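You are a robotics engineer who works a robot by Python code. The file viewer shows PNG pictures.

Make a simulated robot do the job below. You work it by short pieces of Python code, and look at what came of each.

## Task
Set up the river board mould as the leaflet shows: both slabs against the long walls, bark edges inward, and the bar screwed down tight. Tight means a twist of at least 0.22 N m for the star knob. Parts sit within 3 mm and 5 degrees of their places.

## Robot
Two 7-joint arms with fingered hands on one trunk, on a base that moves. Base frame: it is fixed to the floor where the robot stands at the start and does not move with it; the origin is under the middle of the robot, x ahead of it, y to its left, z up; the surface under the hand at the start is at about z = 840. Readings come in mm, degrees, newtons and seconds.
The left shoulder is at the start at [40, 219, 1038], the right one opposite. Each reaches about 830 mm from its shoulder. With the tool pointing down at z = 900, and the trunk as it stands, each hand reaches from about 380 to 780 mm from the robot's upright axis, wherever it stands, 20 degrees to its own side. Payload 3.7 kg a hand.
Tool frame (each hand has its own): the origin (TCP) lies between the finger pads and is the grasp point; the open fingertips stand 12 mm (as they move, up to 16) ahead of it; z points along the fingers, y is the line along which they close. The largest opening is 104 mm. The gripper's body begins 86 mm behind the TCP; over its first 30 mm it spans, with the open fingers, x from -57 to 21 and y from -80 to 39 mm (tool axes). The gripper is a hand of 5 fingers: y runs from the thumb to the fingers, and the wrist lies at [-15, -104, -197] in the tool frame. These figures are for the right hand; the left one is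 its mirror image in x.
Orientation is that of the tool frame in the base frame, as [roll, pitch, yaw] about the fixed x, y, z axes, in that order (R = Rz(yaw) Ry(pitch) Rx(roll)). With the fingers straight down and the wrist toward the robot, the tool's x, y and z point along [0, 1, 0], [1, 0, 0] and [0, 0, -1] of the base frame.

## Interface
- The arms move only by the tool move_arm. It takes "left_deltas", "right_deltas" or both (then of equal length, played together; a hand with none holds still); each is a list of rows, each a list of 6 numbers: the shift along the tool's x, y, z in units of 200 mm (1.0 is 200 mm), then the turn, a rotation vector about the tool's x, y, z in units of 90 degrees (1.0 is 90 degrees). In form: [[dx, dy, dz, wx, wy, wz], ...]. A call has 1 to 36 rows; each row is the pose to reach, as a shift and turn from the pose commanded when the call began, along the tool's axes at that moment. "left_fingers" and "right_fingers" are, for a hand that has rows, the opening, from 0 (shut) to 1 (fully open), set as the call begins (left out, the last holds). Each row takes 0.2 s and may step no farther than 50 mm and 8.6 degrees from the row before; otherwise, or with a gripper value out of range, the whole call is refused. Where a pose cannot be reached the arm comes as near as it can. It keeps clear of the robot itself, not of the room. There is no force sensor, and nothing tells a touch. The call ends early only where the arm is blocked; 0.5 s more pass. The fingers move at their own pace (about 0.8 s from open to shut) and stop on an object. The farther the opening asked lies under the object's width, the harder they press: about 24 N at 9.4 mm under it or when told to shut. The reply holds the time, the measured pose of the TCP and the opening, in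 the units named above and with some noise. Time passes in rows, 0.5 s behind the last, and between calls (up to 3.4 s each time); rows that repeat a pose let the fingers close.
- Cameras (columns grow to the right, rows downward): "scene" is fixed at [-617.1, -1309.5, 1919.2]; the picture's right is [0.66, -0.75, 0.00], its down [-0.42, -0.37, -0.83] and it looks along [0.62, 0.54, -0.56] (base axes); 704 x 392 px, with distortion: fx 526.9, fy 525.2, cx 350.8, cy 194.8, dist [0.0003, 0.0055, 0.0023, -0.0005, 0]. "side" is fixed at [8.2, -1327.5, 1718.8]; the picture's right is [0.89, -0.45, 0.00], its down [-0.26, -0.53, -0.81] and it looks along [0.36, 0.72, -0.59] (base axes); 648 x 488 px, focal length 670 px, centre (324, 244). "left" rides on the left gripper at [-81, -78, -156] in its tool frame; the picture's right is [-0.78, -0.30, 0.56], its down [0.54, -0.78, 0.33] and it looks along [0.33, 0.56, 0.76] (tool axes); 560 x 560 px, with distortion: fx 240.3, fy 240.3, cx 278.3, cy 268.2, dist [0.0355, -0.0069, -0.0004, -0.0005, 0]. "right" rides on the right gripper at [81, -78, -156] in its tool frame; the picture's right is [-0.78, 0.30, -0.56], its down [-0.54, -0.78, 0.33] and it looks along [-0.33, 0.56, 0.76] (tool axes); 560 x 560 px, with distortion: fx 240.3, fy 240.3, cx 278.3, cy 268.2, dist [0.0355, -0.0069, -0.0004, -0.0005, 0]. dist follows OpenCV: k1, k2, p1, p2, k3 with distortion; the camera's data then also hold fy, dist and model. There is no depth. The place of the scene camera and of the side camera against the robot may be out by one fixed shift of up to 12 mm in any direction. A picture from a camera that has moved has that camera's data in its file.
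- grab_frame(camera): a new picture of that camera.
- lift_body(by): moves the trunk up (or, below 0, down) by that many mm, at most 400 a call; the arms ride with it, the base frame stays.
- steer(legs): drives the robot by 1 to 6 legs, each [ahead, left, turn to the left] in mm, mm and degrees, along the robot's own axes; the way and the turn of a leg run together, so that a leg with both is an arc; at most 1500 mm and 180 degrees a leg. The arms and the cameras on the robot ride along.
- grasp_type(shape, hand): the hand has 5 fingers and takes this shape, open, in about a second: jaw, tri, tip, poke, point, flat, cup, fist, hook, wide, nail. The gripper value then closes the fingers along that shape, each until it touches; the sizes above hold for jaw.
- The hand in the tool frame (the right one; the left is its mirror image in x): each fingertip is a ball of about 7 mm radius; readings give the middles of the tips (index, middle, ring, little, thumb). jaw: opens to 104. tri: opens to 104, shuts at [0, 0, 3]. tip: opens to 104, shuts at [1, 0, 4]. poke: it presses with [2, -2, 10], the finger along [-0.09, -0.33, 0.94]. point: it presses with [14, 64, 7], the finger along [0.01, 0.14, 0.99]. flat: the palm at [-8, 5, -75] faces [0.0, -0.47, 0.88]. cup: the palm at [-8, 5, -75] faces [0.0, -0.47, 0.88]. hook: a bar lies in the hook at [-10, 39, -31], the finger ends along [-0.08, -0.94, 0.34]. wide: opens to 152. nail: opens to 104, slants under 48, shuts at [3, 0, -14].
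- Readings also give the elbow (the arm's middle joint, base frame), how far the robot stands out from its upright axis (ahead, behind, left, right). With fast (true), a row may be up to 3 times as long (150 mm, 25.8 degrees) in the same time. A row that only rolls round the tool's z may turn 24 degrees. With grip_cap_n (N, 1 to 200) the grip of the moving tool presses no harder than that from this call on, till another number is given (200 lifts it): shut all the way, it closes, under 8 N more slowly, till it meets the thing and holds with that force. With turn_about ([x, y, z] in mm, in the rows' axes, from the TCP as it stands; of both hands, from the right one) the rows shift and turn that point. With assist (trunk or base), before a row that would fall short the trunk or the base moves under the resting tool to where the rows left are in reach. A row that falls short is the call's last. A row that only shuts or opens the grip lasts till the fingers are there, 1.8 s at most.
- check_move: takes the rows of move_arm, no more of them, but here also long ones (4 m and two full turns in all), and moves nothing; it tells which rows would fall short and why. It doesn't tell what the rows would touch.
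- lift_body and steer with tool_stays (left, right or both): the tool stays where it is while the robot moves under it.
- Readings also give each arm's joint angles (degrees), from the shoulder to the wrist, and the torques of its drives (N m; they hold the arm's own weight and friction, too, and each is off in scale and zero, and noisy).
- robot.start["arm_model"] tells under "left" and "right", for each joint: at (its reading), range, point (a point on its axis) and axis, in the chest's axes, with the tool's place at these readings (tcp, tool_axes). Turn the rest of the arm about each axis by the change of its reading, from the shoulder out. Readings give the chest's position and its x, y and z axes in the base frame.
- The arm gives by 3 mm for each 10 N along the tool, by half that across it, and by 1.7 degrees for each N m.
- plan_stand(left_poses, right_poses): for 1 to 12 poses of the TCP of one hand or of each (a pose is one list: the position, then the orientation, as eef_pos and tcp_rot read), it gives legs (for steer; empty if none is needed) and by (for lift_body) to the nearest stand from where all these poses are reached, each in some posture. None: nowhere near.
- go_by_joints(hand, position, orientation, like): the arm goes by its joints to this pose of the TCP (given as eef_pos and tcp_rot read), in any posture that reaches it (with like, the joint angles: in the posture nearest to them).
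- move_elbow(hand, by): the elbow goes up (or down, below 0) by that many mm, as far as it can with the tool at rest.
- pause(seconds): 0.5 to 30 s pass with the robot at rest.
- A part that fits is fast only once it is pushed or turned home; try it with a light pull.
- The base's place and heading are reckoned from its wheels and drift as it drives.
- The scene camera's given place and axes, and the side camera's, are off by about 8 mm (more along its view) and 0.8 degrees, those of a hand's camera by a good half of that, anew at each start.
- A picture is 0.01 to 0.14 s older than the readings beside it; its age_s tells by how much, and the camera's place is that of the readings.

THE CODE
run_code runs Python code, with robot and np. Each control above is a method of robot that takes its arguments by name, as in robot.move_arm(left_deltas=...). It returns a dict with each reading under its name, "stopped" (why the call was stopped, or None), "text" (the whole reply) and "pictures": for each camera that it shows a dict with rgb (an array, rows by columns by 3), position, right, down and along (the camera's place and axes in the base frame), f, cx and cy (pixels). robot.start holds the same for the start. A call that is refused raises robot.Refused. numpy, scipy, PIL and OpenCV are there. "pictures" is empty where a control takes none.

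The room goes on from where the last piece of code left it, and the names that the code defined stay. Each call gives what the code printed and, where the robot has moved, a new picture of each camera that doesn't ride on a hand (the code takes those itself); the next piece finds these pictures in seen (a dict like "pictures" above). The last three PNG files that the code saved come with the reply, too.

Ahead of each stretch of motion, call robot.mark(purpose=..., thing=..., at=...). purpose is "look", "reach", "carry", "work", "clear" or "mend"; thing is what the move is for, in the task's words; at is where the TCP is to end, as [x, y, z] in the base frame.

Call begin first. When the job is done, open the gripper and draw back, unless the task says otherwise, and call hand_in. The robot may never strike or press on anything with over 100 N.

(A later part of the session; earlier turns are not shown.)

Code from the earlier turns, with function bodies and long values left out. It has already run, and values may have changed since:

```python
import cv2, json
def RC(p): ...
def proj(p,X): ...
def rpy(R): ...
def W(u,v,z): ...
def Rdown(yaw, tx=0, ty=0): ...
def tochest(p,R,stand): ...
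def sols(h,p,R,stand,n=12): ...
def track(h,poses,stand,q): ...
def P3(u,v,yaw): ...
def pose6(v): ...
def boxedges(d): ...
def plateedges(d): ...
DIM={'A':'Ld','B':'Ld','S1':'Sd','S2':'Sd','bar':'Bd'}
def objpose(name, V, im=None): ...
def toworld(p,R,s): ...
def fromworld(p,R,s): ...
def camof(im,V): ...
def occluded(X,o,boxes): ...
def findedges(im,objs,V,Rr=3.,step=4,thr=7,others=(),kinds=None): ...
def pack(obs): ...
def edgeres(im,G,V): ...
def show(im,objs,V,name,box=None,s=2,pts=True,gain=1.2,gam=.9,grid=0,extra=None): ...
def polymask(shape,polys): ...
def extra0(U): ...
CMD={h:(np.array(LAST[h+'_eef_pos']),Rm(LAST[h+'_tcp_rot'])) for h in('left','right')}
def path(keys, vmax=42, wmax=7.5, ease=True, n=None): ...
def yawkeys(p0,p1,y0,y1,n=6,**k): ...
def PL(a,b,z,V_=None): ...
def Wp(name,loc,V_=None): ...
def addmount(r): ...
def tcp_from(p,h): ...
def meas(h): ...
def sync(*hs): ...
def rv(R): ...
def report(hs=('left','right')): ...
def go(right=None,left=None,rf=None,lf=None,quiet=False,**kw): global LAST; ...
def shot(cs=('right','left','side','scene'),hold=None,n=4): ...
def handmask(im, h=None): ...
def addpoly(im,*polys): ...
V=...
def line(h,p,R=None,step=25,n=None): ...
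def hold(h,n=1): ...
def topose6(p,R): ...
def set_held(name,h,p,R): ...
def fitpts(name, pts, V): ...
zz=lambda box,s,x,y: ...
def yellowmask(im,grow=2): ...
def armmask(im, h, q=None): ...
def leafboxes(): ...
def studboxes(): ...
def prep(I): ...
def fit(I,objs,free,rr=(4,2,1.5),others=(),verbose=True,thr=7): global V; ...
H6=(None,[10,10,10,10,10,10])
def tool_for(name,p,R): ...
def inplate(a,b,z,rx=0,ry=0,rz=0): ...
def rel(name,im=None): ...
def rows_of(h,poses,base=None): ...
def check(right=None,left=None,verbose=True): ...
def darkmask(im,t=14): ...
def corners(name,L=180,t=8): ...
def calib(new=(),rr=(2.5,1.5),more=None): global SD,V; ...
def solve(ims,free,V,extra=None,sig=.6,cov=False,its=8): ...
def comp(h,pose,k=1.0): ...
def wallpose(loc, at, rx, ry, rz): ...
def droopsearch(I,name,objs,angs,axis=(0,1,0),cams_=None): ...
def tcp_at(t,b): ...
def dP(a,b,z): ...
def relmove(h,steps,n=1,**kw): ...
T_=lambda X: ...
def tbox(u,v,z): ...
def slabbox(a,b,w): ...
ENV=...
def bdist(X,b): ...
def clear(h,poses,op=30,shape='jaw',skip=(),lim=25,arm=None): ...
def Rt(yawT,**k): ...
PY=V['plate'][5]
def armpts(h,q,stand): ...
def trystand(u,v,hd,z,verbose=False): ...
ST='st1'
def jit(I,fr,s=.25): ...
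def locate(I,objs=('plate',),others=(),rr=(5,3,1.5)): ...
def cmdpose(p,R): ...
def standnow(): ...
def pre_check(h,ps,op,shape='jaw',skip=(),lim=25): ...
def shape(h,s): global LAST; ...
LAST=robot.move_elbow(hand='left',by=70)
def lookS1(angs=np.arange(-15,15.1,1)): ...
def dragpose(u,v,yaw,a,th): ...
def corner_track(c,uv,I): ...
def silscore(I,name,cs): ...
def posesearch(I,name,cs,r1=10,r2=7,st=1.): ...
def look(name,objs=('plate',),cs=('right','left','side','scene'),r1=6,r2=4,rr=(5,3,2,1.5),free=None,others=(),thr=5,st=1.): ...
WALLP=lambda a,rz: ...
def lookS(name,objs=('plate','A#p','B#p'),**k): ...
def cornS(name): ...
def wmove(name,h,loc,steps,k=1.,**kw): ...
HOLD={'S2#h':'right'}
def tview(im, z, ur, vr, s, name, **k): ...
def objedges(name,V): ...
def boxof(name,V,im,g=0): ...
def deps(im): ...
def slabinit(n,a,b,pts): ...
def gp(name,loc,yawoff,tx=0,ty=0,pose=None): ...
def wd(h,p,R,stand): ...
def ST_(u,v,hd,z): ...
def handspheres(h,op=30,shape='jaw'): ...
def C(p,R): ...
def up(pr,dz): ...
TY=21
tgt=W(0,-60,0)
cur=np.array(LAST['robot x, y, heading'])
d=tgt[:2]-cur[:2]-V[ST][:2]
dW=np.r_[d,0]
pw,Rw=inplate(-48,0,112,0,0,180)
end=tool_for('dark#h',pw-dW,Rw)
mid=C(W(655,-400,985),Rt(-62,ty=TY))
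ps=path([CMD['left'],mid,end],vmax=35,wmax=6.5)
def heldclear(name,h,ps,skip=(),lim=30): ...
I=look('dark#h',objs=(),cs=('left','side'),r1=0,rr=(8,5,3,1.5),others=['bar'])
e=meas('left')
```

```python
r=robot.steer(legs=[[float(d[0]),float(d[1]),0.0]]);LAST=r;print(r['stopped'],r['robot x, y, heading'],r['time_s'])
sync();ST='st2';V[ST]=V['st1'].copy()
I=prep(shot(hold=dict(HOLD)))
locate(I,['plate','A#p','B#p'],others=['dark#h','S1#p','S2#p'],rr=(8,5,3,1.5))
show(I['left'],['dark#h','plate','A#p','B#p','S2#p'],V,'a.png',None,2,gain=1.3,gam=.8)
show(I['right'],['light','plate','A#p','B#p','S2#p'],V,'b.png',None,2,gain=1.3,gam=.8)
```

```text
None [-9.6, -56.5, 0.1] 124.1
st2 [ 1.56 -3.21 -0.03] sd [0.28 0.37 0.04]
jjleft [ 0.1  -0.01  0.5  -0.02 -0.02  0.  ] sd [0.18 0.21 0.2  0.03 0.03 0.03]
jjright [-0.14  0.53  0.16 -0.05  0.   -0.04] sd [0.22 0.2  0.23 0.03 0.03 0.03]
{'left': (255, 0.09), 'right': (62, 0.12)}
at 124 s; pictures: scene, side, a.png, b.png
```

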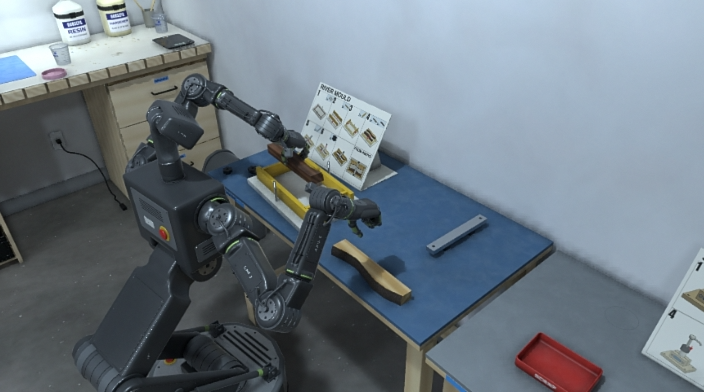

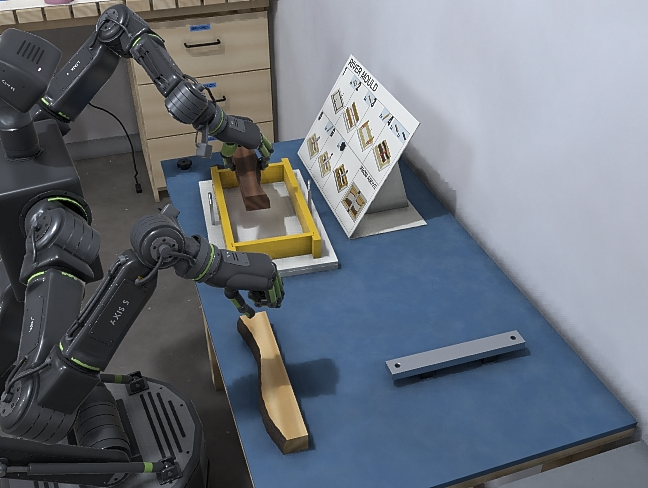

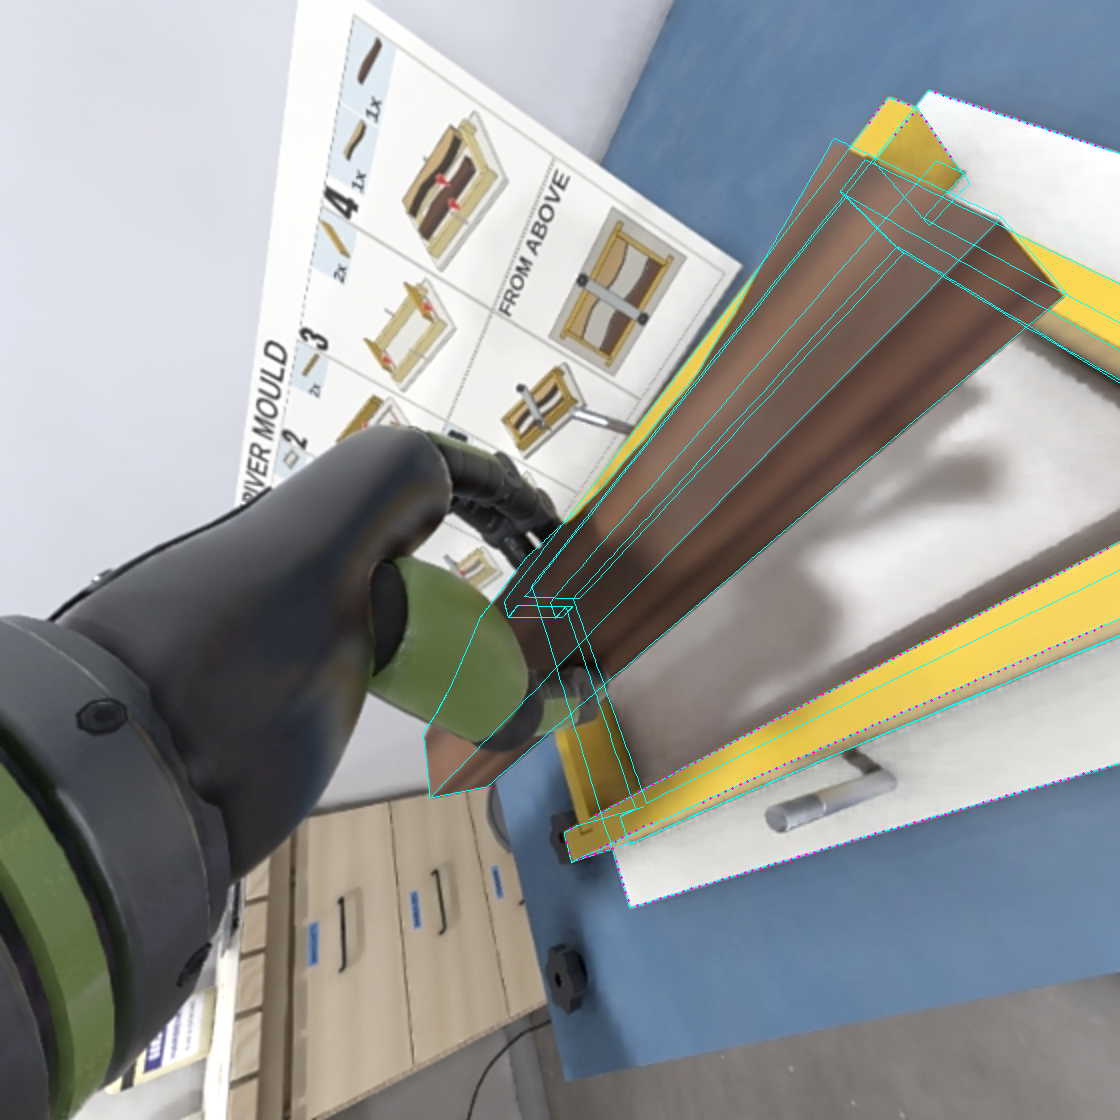

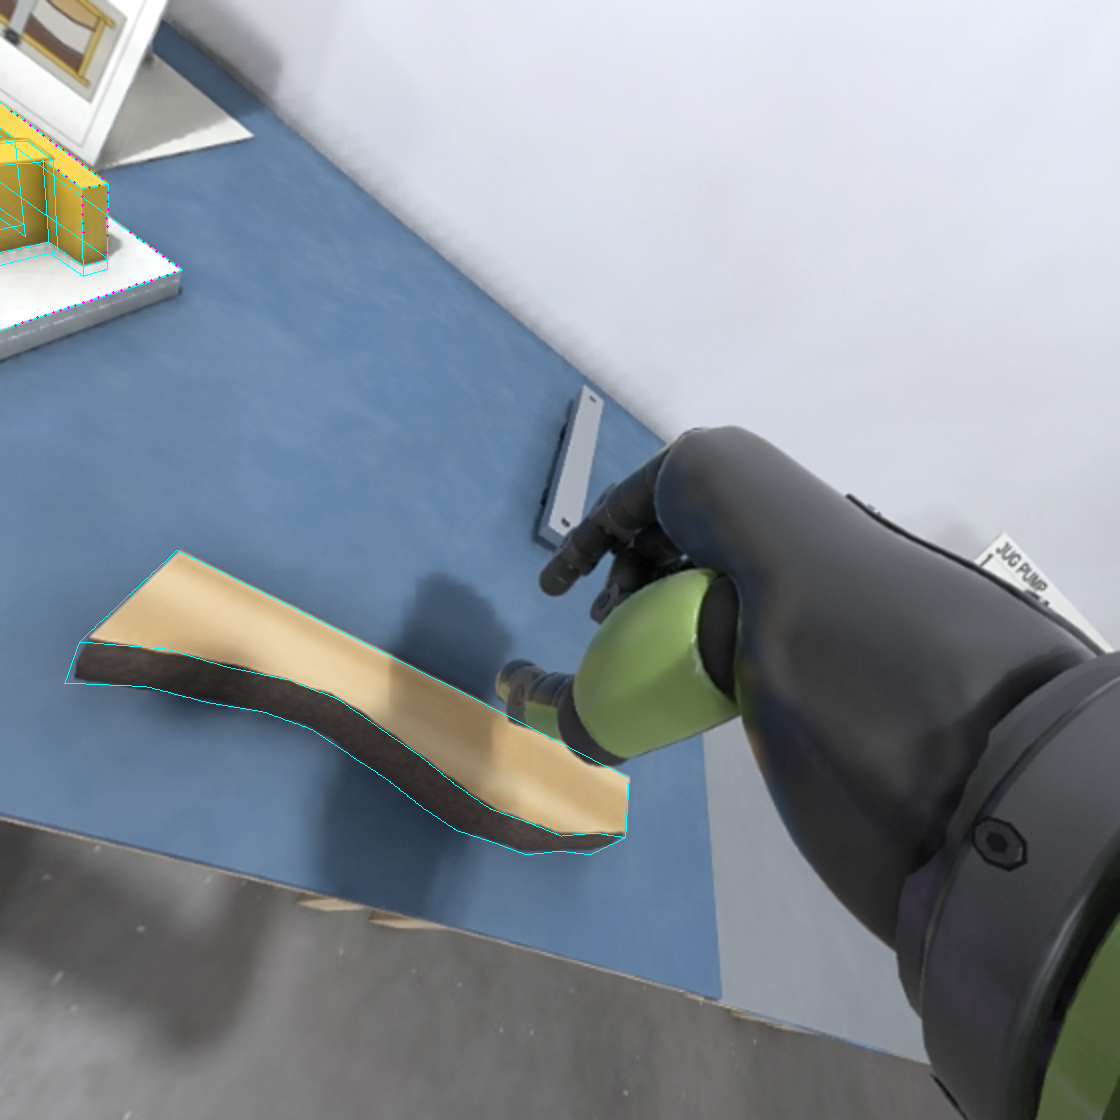

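```python
WALLS=['plate','A#p','B#p']
def lookW(name,rr=(5,3,2,1.5),cs=('left','right','side'),others=(),objs=WALLS,free=None):
    fr={ST:(None,[1,1,.1]),'A#p':WALLP(-88.1,180),'B#p':WALLP(88.1,0)};fr.update(free or {})
    I=prep(shot(cs,hold=dict(HOLD)));fr[name]=H6 if '#h' in name else (None,[10,10,.3,.1,.1,10])
    fit(I,[name]+list(objs),jit(I,fr),rr=rr,others=['S1#p','S2#p']+list(others),thr=5,verbose=False)
    p,R=rel(name);print(name,V[name],'in plate',p,rpy(R),ST,V[ST],{c:(len(edgeres(im,im['G'],V)),round(float(np.median(abs(edgeres(im,im['G'],V)))),2)) for c,im in I.items() if im['G']})
    b=name.split('#')[0]
    if b in('light','dark'):
        L=V['Wd'][1]/2;w=V[b+'w']
        for y,ww in((-L,w[0]),(L,w[-1])): print(' end',p+R@[0,y,0],p+R@[-ww-7.3,y,0])
    return I
I=lookW('dark#h')
HL=V['Wd'][1]/2
robot.mark(purpose='carry',thing='dark slab',at=[float(x) for x in PL(-25,0,25)])
r=wmove('dark#h','left',[-22,-HL,0],[([-27,145,70],(3.5,0,180),2),([-27,145.5,48],(3.5,0,180),2),([-27,146,40],(3.5,0,180),1)])
I=lookW('dark#h');show(I['left'],['dark#h','S1#p','S2#p'],V,'a.png',None,2,gain=1.3,gam=.8)
```

```text
dark#h [ -11.14  -23.47   21.71 -154.71    1.9   -90.06] in plate [-50.79   5.73 112.39] [   1.96   -0.68 -179.88] st2 [ 1.61 -3.46  0.  ] {'left': (489, 0.08), 'right': (65, 0.17), 'side': (128, 0.1)}
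 end [-51.16 155.18 107.28] [ -9.31 155.26 106.79]
 end [ -50.42 -143.71  117.51] [   0.03 -143.61  116.91]
t 126.2
left pos [ 434.44 -106.35  937.05] err [ 3.01 -3.64 -0.44] roterr [0.13 0.05 0.12] open 47.9 q [ 126.   -1. -108.  101.   81.  -81.   80.]
dark#h [ -11.19  -23.54   21.77 -153.37    2.28  -88.9 ] in plate [-46.43  -4.83  48.64] [  4.69  -0.86 179.16] st2 [ 0.93 -1.65 -0.04] {'left': (622, 0.1), 'right': (66, 0.15), 'side': (116, 0.12)}
 end [-44.41 144.19  36.41] [ -2.57 143.57  35.78]
 end [ -48.44 -153.85   60.88] [   2.   -154.6    60.12]
at 126 s; pictures: scene, side, a.png
```

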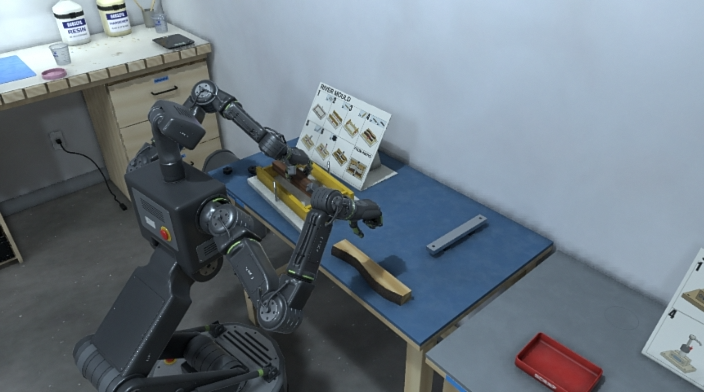

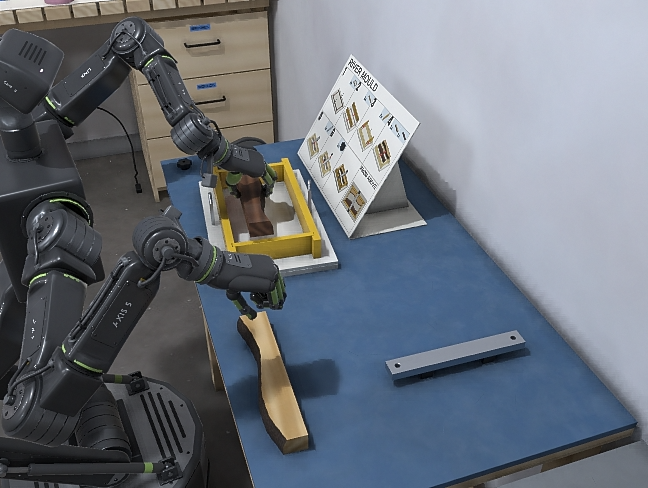

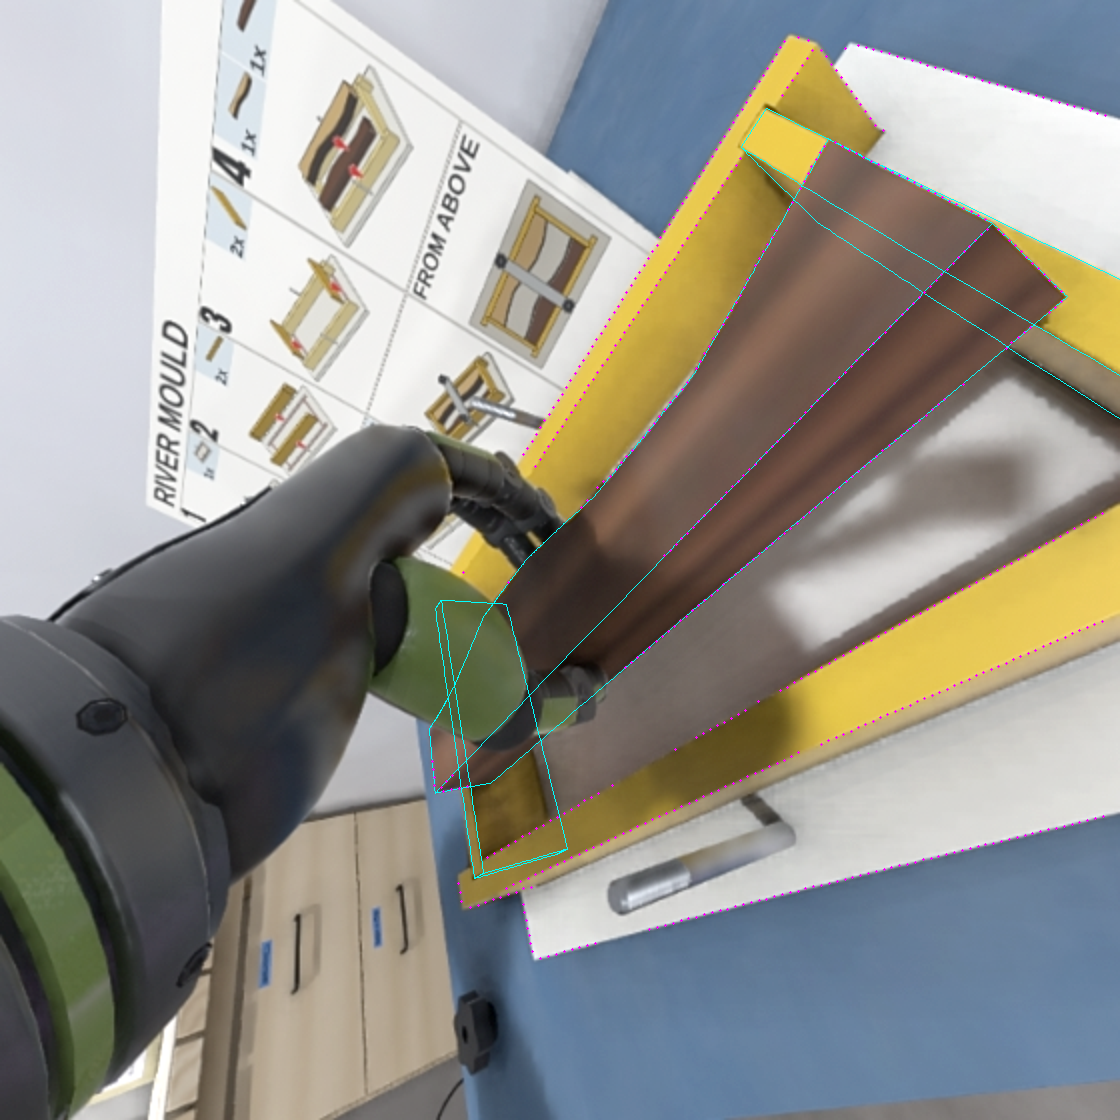

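```python
r=wmove('dark#h','left',[-22,-HL,0],[([-26,149.5,37],(3.6,0,180),2),([-26,150.8,37.5],(2.5,0,180),1)])
I=lookW('dark#h');show(I['left'],['dark#h','S1#p','S2#p'],V,'a.png',(360,30,560,230),5,gain=1.3,gam=.8)
```

```text
t 127.2
left pos [433.49 -99.45 931.96] err [ 2.74 -2.65 -1.31] roterr [ 0.04  0.33 -0.25] open 47.8 q [ 126.   -1. -109.  102.   80.  -83.   81.]
dark#h [ -11.11  -23.45   20.88 -153.21    2.29  -88.83] in plate [-48.4    1.69  44.09] [  2.81  -0.29 179.62] st2 [ 0.9  -2.42  0.01] {'left': (597, 0.09), 'right': (67, 0.13), 'side': (108, 0.09)}
 end [-47.44 151.04  36.77] [ -5.59 150.76  36.56]
 end [ -49.36 -147.67   51.42] [   1.08 -148.     51.16]
at 127 s; pictures: scene, side, a.png
```

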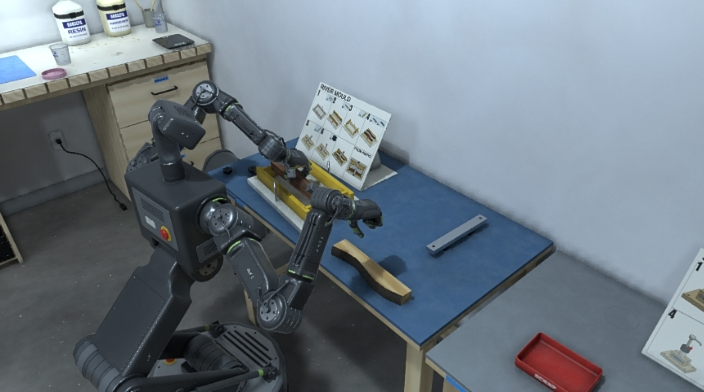

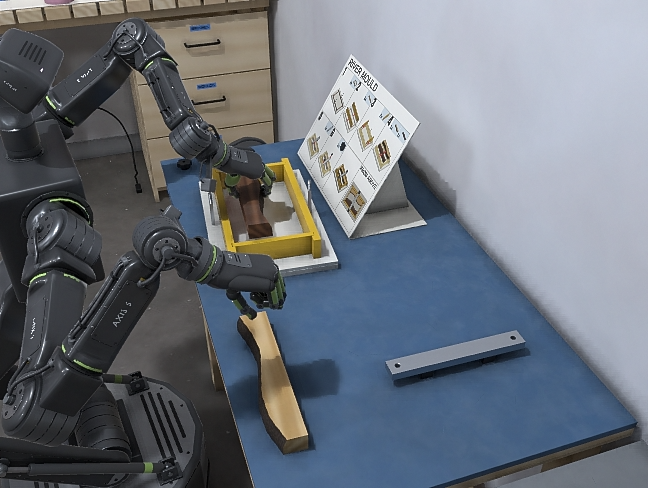

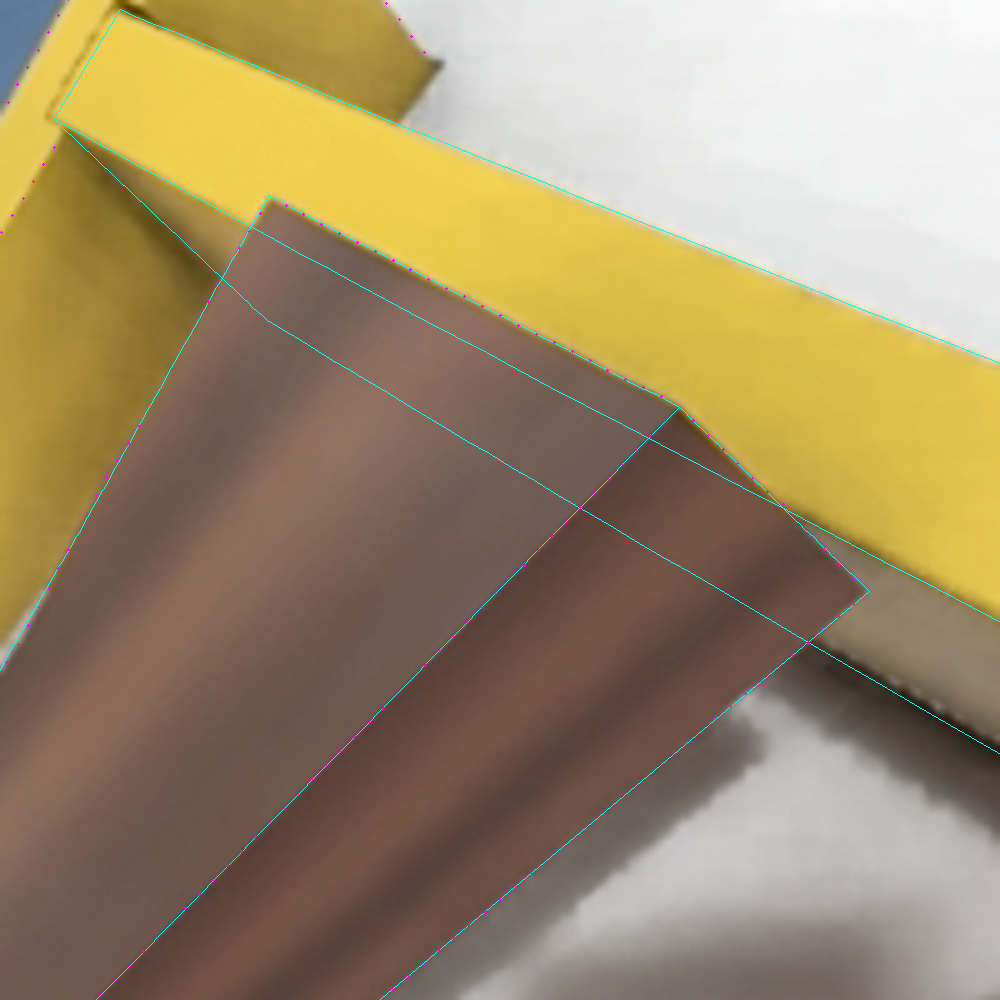

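```python
r=wmove('dark#h','left',[-22,0,0],[([-26,1.1,39],(1.0,0,180),2),([-26,.7,30],(0,0,180),1),([-26,.6,12],(0,0,180),2)])
I=lookW('dark#h');show(I['left'],['dark#h','S1#p','S2#p'],V,'a.png',None,2,gain=1.3,gam=.8)
```

```text
t 128.6
left pos [ 433.42 -101.06  900.15] err [ 2.89 -2.12 -1.2 ] roterr [-0.03  0.32 -0.11] open 48.2 q [ 116.   -2. -106.  102.   72.  -91.   82.]
dark#h [ -11.83  -23.79   20.36 -151.05    3.71  -86.79] in plate [-49.12   0.38  12.23] [  2.14  -2.15 178.93] st2 [ 0.2  -1.88 -0.02] {'left': (568, 0.14), 'right': (67, 0.12), 'side': (97, 0.09)}
 end [-46.54 149.78   6.66] [ -4.73 149.     5.09]
 end [ -51.69 -149.03   17.8 ] [  -1.29 -149.97   15.9 ]
at 129 s; pictures: scene, side, a.png
```

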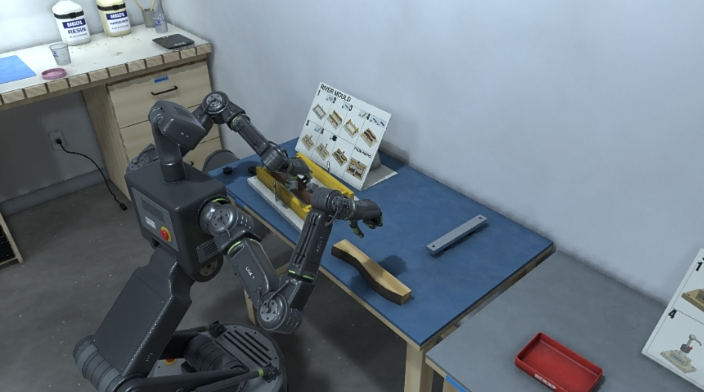

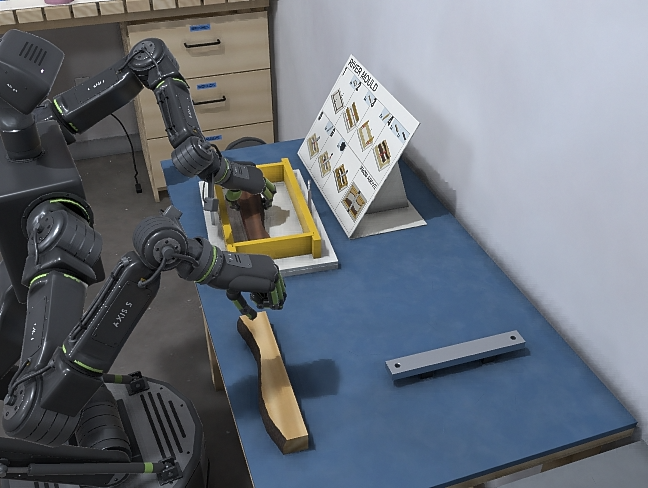

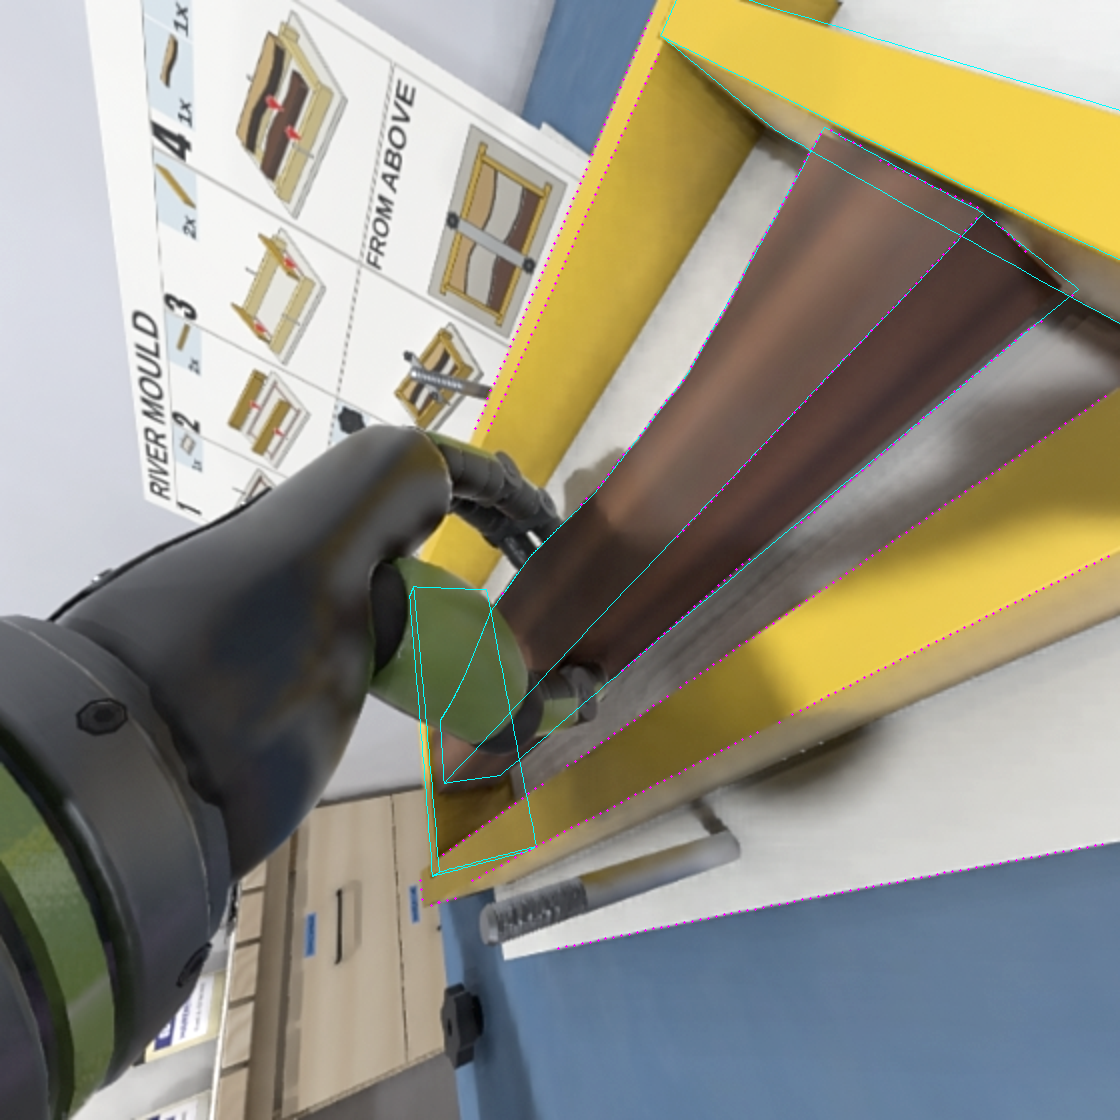

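```python
relmove('left',[(0,0,-7,1),(0,0,-12.5,1)])
go(left=hold('left',2),lf=60)
p,R=rel('dark#h');V['dark#p']=np.array([p[0],0,0,0,0,180.]);HOLD.clear()
I=lookW('dark#p',rr=(6,4,2,1.5));show(I['left'],['dark#p','S1#p','S2#p'],V,'a.png',None,2,gain=1.3,gam=.8)
def tipsP(h):
    p,R=toworld(*meas(h),V[ST]);pp,pR=pose6(V['plate']);return ((p+np.array(LAST[h+'_fingertips'])@R.T-pp)@pR).round(1)
print(tipsP('left'))
```

```text
t 129.3
left pos [ 432.48 -101.89  889.48] err [ 1.95 -2.95  0.62] roterr [-0.12  0.25 -0.04] open 47.9 q [ 112.   -2. -105.  102.   68.  -93.   82.]
t 130.8
left pos [ 434.85 -102.35  886.89] err [ 4.32 -3.41 -1.96] roterr [-0.11  0.21 -0.08] open 59.2 q [ 112.   -2. -105.  102.   68.  -93.   82.]
dark#p [-47.41  -0.9    0.48   0.07  -0.33 182.17] in plate [-47.41  -0.9    0.48] [   0.07   -0.33 -177.83] st2 [ 0.37 -1.56 -0.03] {'left': (522, 0.07), 'right': (66, 0.13), 'side': (92, 0.1)}
 end [-53.07 148.53   0.29] [-11.26 150.11   0.05]
 end [ -41.75 -150.33    0.67] [   8.66 -148.42    0.38]
[[ 13.6  -4.2  18.1]
 [ 12.7  10.5  26.8]
 [-33.8  -2.7  85.8]
 [-36.    5.   96.1]
 [-62.3   2.   19. ]]
at 131 s; pictures: scene, side, a.png
```

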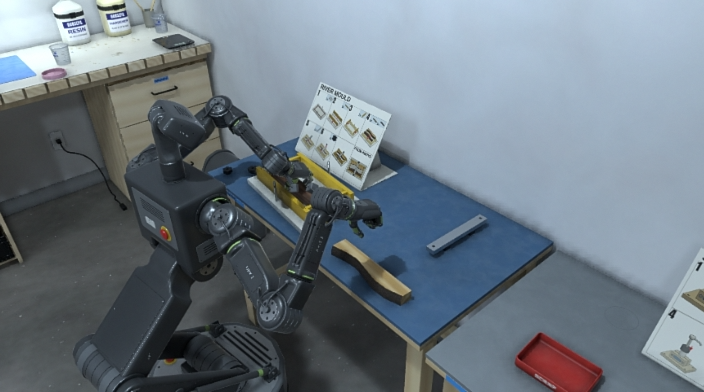

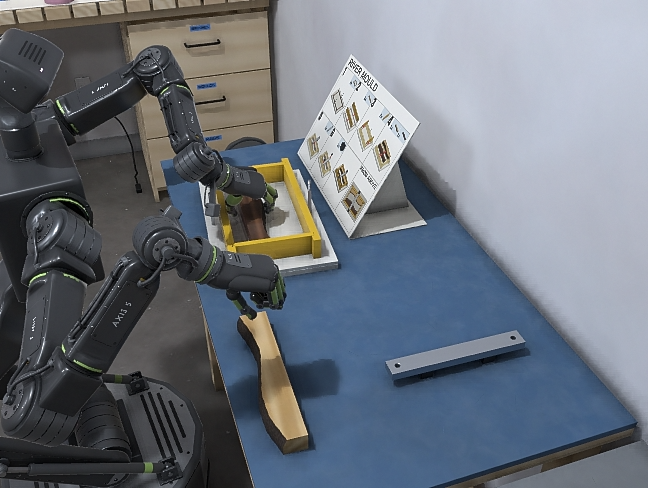

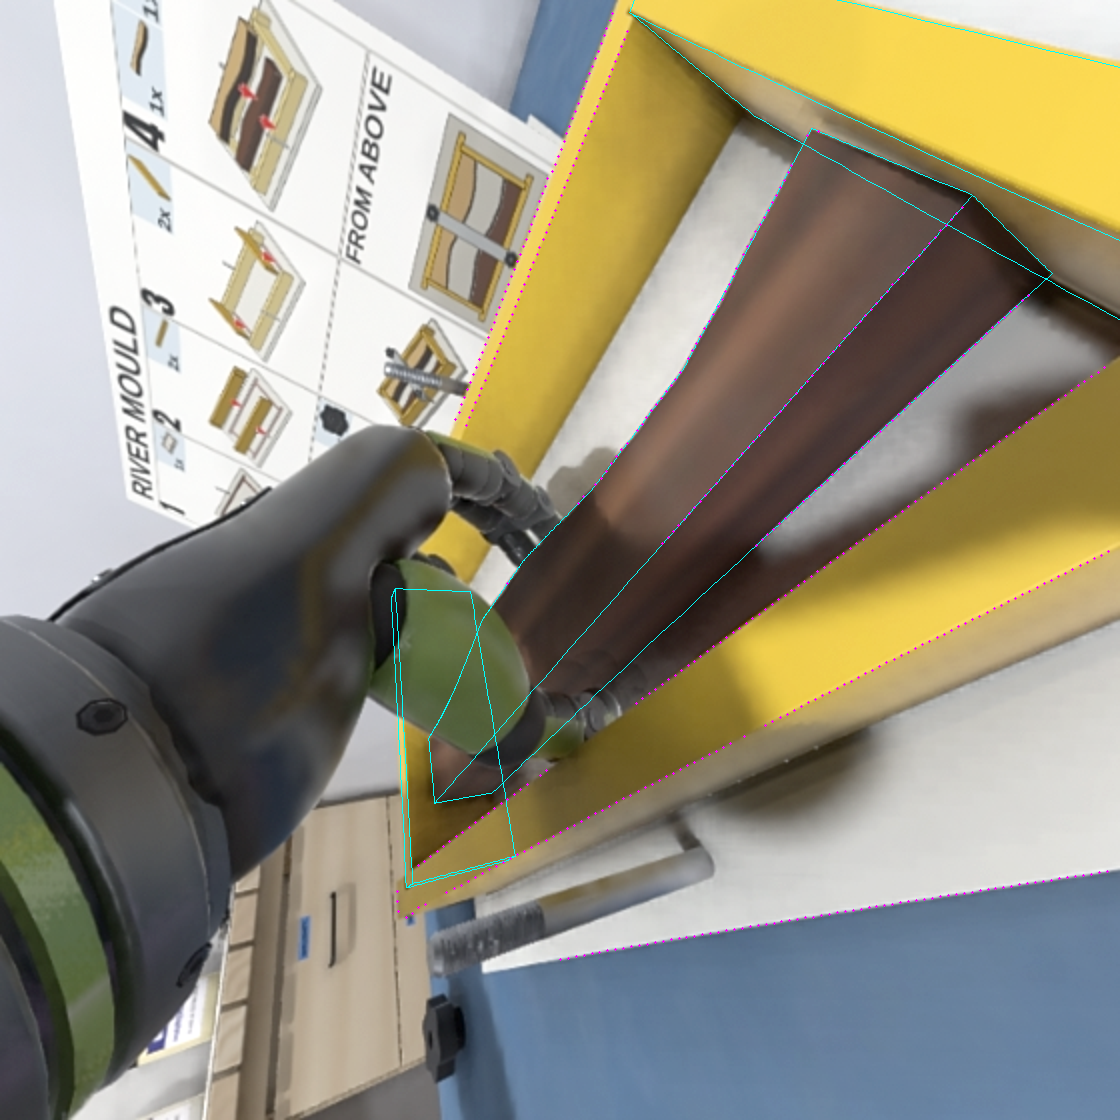

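```python
def tippose(h,tip,at,R):
    # tool pose (command frame) that puts the tool point tip at plate point at, with world orientation R
    return C(PL(*at)-R@np.array(tip,float),R)
tp=np.array(LAST['left_fingertips']);print(tp);tipm=tp[:2].mean(0)
def slabenv(n):
    p,R=objpose(n+'#p',V);ENV[n]=(p,R,np.array([-V[n+'w'][6]-3,-149,0.]),np.array([0,149,33.]))
slabenv('dark')
def pushkeys(tx,ty):
    R1=Rdown(PY,tx,ty);return [CMD['left'],comp('left',tippose('left',tipm,(14.5,-4,23),R1)),comp('left',tippose('left',tipm,(-24,-6,23),R1))]
for tx,ty in((28,8),(28,21),(29,0)):
    k=pushkeys(tx,ty);ps=path(k[:2],ease=False)+path(k[1:],vmax=12,ease=False)
    pre_check('left',ps,60,'tri',lim=15);check(left=ps)
    p,R=toworld(*ps[-1],V[ST]);pp,pR=pose6(V['plate']);print(((p+tp@R.T-pp)@pR).round(1)[[0,1,4]])
```

```text
[[ -8.1  37.9   4. ]
 [  9.   37.5   2.8]
 [ 24.7  -6.2 -57.7]
 [ 36.2  -7.9 -63.5]
 [ -0.4 -37.8   2.9]]
left 9 rows; ik 0.001 [106.   5. -93.  87.  95. -94.  68.] {'plate': (14.0, 'index', 0), 'A': (3.0, 'thumb', 0), 'dark': (-17.6, 'index', 8), 'studN': (5.8, 'thumb', 8)}
every row is in reach
[[-29.  -11.9  23.2]
 [-28.8   4.8  26.9]
 [-95.4  -9.6  60.3]]
left 9 rows; ik 0.001 [ 109.   -5.  -97.   80.   94. -102.   67.] {'plate': (13.7, 'index', 0), 'A': (2.7, 'thumb', 0), 'dark': (-19.2, 'index', 8), 'studN': (10.0, 'thumb', 8)}
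every row is in reach
[[-29.  -11.3  21.4]
 [-28.8   4.2  28.7]
 [-95.4 -17.4  58. ]]
left 10 rows; ik 0.001 [104.  10. -90.  90.  96. -89.  67.] {'plate': (14.0, 'index', 0), 'A': (2.1, 'thumb', 0), 'dark': (-16.5, 'index', 9), 'studN': (5.4, 'thumb', 9)}
every row is in reach
[[-29.  -12.1  24.4]
 [-28.8   5.   25.7]
 [-94.8  -4.6  61.9]]
at 131 s; pictures: scene, side
```

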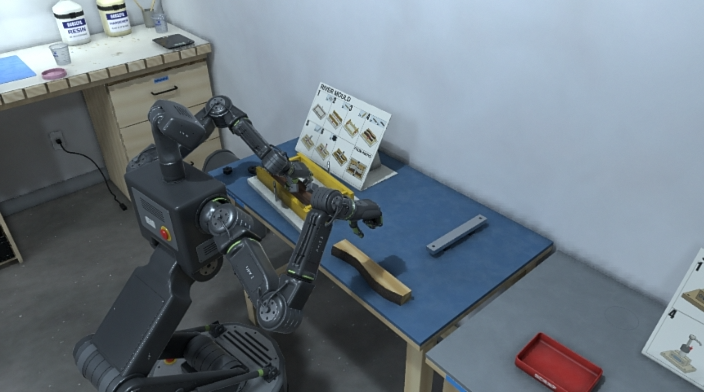

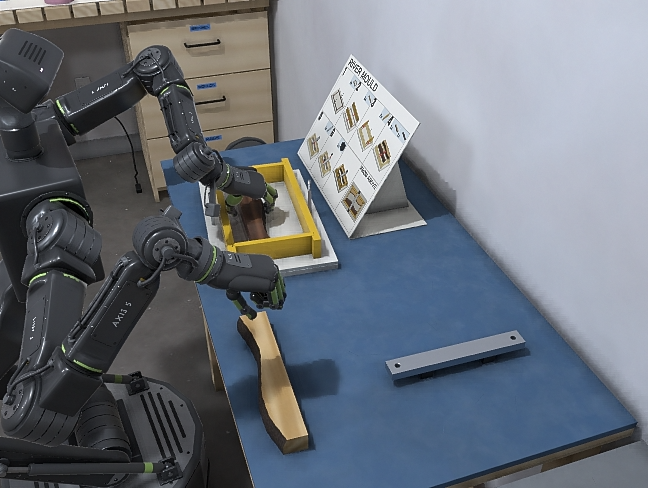

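```python
R1=Rdown(PY+3,30,8)
robot.mark(purpose='work',thing='dark slab',at=[float(x) for x in PL(-58,-10,42)])
k=[CMD['left'],comp('left',tippose('left',tipm,(15,-8,22),R1)),comp('left',tippose('left',tipm,(-4,-10,22),R1))]
ps=path(k[:2],ease=False)+path(k[1:],vmax=9,ease=False)
go(left=ps);print(tipsP('left'))
V['dark#p'][0]-=12
I=lookW('dark#p',rr=(10,6,3,1.5));show(I['left'],['dark#p','S1#p','S2#p'],V,'a.png',None,2,gain=1.3,gam=.8)
```

```text
t 133.9
left pos [ 418.24 -115.93  907.49] err [ 1.2  -3.42 -1.35] roterr [ 0.09 -0.1   0.07] open 59.0 q [104.   1. -91.  78.  94. -97.  66.]
[[ -7.4 -19.8  21.4]
 [ -7.8  -1.8  23.6]
 [-16.3   2.5  98.8]
 [-15.7  12.7 106.6]
 [-71.8 -20.5  60.1]]
dark#p [-59.15 -15.13   0.43   0.05  -0.36 183.74] in plate [-59.15 -15.13   0.43] [   0.05   -0.36 -176.26] st2 [ 1.51 -1.44 -0.04] {'left': (471, 0.13), 'right': (66, 0.1), 'side': (111, 0.14)}
 end [-68.9  134.09   0.3 ] [-27.14 136.81   0.03]
 end [ -49.41 -164.35    0.57] [   0.93 -161.06    0.25]
at 134 s; pictures: scene, side, a.png
```

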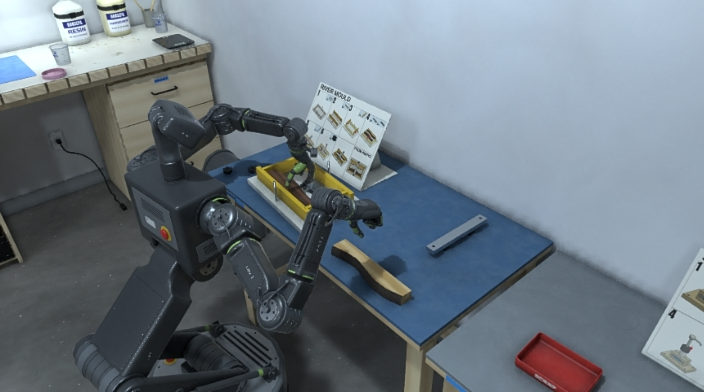

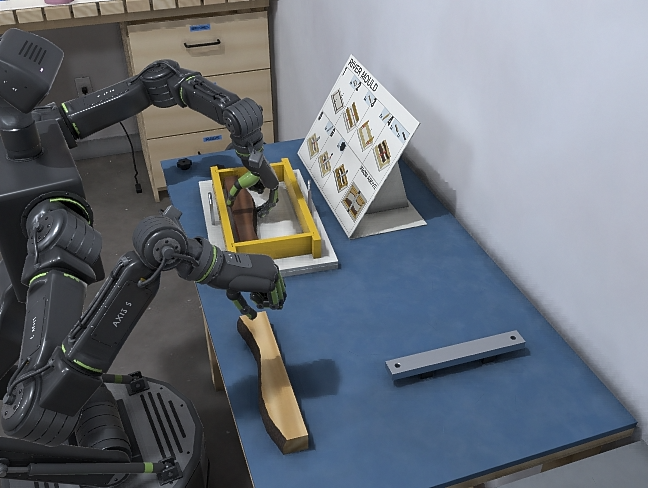

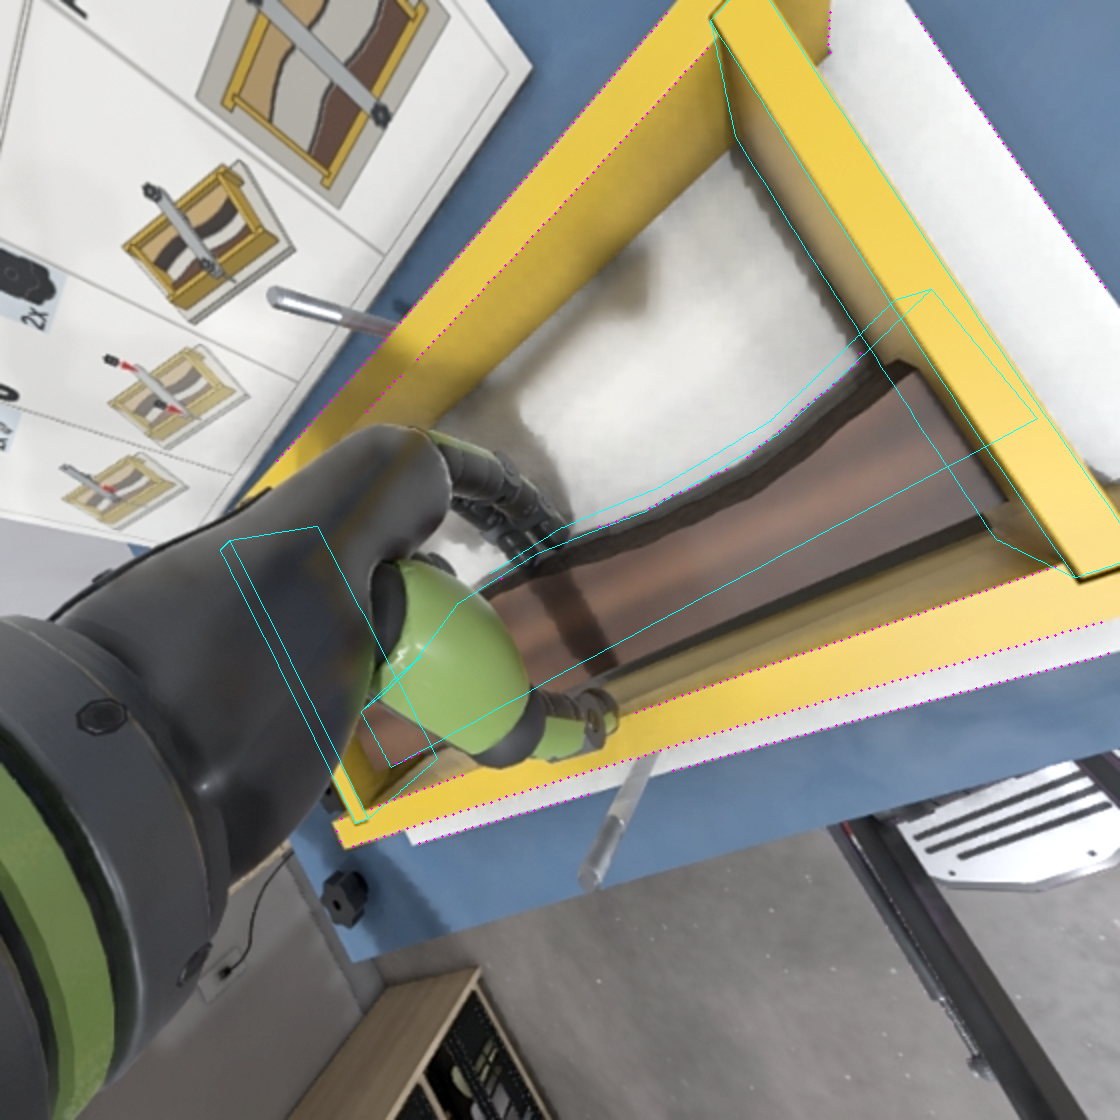

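```python
def edgescore(im,name,V):
    q=camof(im,V);p,R=objpose(name,V,im)
    if 'gm' not in im:
        g=cv2.GaussianBlur(np.sqrt(im['rgb'].astype(np.float32)),(0,0),1.0);im['gx']=cv2.Sobel(g,cv2.CV_32F,1,0);im['gy']=cv2.Sobel(g,cv2.CV_32F,0,1);im['gm']=1
    H,Wd=im['rgb'].shape[:2];s=0
    for a,b,n1,n2,kind in objedges(name,V):
        a=p+R@np.array(a);b=p+R@np.array(b);vd=q['position']-(a+b)/2
        if vd@R@n1<=0 and vd@R@n2<=0: continue
        n=max(2,int(np.linalg.norm(b-a)/4));Xs=np.linspace(a,b,n);c=(Xs-q['position'])@RC(q).T;ok=(c[:,2]>10)&(np.hypot(c[:,0],c[:,1])<1.7*c[:,2])
        uv=proj(q,Xs);tg=np.gradient(uv,axis=0);tg/=np.linalg.norm(tg,axis=1)[:,None]+1e-9
        ok&=(uv[:,0]>2)&(uv[:,0]<Wd-3)&(uv[:,1]>2)&(uv[:,1]<H-3);u=uv[ok].round().astype(int);t=tg[ok]
        if not len(u): continue
        m=im['mask'][u[:,1],u[:,0]]==0
        s+=(np.minimum(np.linalg.norm(-im['gx'][u[:,1],u[:,0]]*t[:,1:2]+im['gy'][u[:,1],u[:,0]]*t[:,0:1],axis=1),6)*m).sum()
    return s
def slabsearch(I,name,h,ar,rz0):
    best=[]
    for a in np.arange(*ar,1.):
        for y in np.arange(-2.4,2.5,.6):
            V[name]=np.array([a,0,0,0,0,rz0+y]);best.append((edgescore(I[h],name,V),a,y))
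    best.sort(reverse=True);V[name]=np.array([best[0][1],0,0,0,0,rz0+best[0][2]]);print(best[:3])
    fit({h:I[h]},[name],{name:(None,[2,.5,.2,.05,.05,1])},rr=(2,1.5),others=['S1#p','S2#p','A#p','B#p'],thr=5)
    p,R=pose6(V[name]);print('ends',p+R@[0,-HL,0],p+R@[0,HL,0])
slabsearch(I,'dark#p','left',(-80,-50),180)
show(I['left'],['dark#p'],V,'a.png',(160,100,560,440),2,gain=1.3,gam=.8)
```

```text
[(np.float64(767.5404078024226), np.float64(-67.0), np.float64(0.6000000000000005)), (np.float64(751.1505368200491), np.float64(-66.0), np.float64(4.440892098500626e-16)), (np.float64(683.0244550871494), np.float64(-67.0), np.float64(4.440892098500626e-16))]
dark#p [-66.92  -0.76   0.13   0.    -0.04 180.43] sd [0.09 0.32 0.18 0.05 0.05 0.05]
{'left': (140, 0.15)}
ends [-68.04 148.77   0.12] [ -65.81 -150.29    0.13]
at 134 s; pictures: a.png
```

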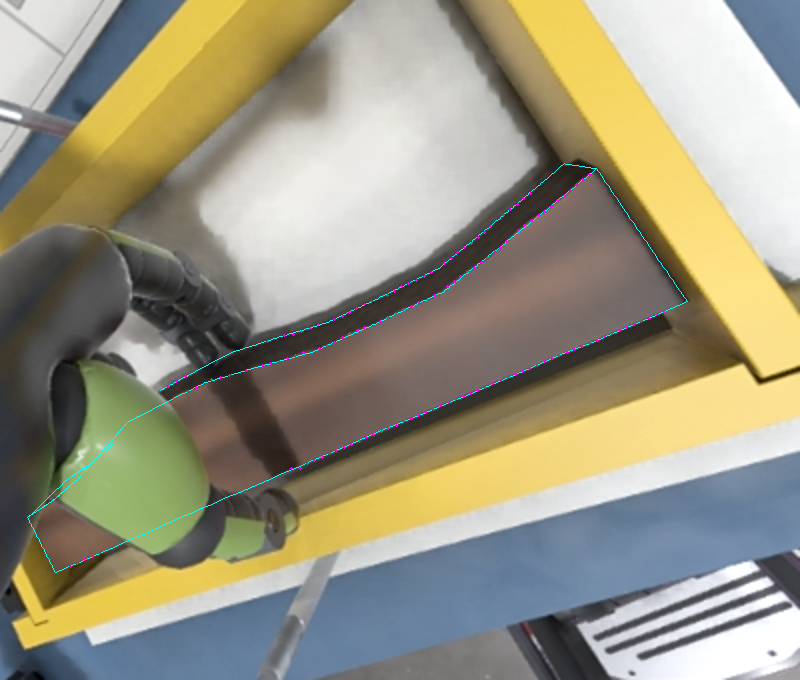

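```python
relmove('left',[(-9,0,0,1),(-13.5,0,0,1),(-16,0,0,1)]);print(tipsP('left'))
I=prep(shot(('left','right','side')));fr={ST:(None,[1,1,.1]),'A#p':WALLP(-88.1,180),'B#p':WALLP(88.1,0)}
V['dark#p'][0]=-80
fit(I,WALLS,jit(I,fr),rr=(4,2,1.5),others=['S1#p','S2#p','dark#p'],thr=5)
slabsearch(I,'dark#p','left',(-84,-70),180)
show(I['left'],['dark#p'],V,'a.png',(160,100,560,440),2,gain=1.3,gam=.8,pts=False)
```

```text
t 134.8
left pos [ 404.18 -112.3   908.1 ] err [ 2.73 -3.39 -0.75] roterr [ 0.02 -0.23  0.09] open 58.9 q [104.   2. -90.  82.  94. -97.  69.]
[[-20.8 -19.2  22.1]
 [-21.   -1.6  24.4]
 [-29.9   3.2  99.5]
 [-29.3  13.4 107.2]
 [-85.3 -19.8  60.7]]
st2 [ 1.61 -1.44 -0.1 ] sd [0.28 0.32 0.03]
A#p [-88.11   0.21  -8.     0.01   0.86 179.98] sd [0.31 0.42 0.3  0.03 0.32 0.02]
B#p [88.44 -0.13 -7.49 -0.   -0.38  0.  ] sd [0.28 0.29 0.25 0.03 0.25 0.03]
jjleft [-0.03 -0.31 -0.05  0.01  0.   -0.01] sd [0.21 0.21 0.15 0.03 0.03 0.03]
jjright [-0.28  0.19 -0.13 -0.01 -0.03 -0.02] sd [0.22 0.2  0.23 0.03 0.03 0.03]
{'left': (422, 0.07), 'right': (64, 0.11), 'side': (106, 0.1)}
[(np.float64(762.8547873280269), np.float64(-81.0), np.float64(4.440892098500626e-16)), (np.float64(742.6412010399057), np.float64(-80.0), np.float64(-0.5999999999999996)), (np.float64(732.5868530351185), np.float64(-81.0), np.float64(0.6000000000000005))]
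dark#p [-80.86  -0.02  -0.05  -0.    -0.04 179.97] sd [0.15 0.41 0.2  0.05 0.05 0.09]
{'left': (83, 0.24)}
ends [-80.77 149.51  -0.04] [ -80.95 -149.56   -0.06]
at 135 s; pictures: scene, side, a.png
```

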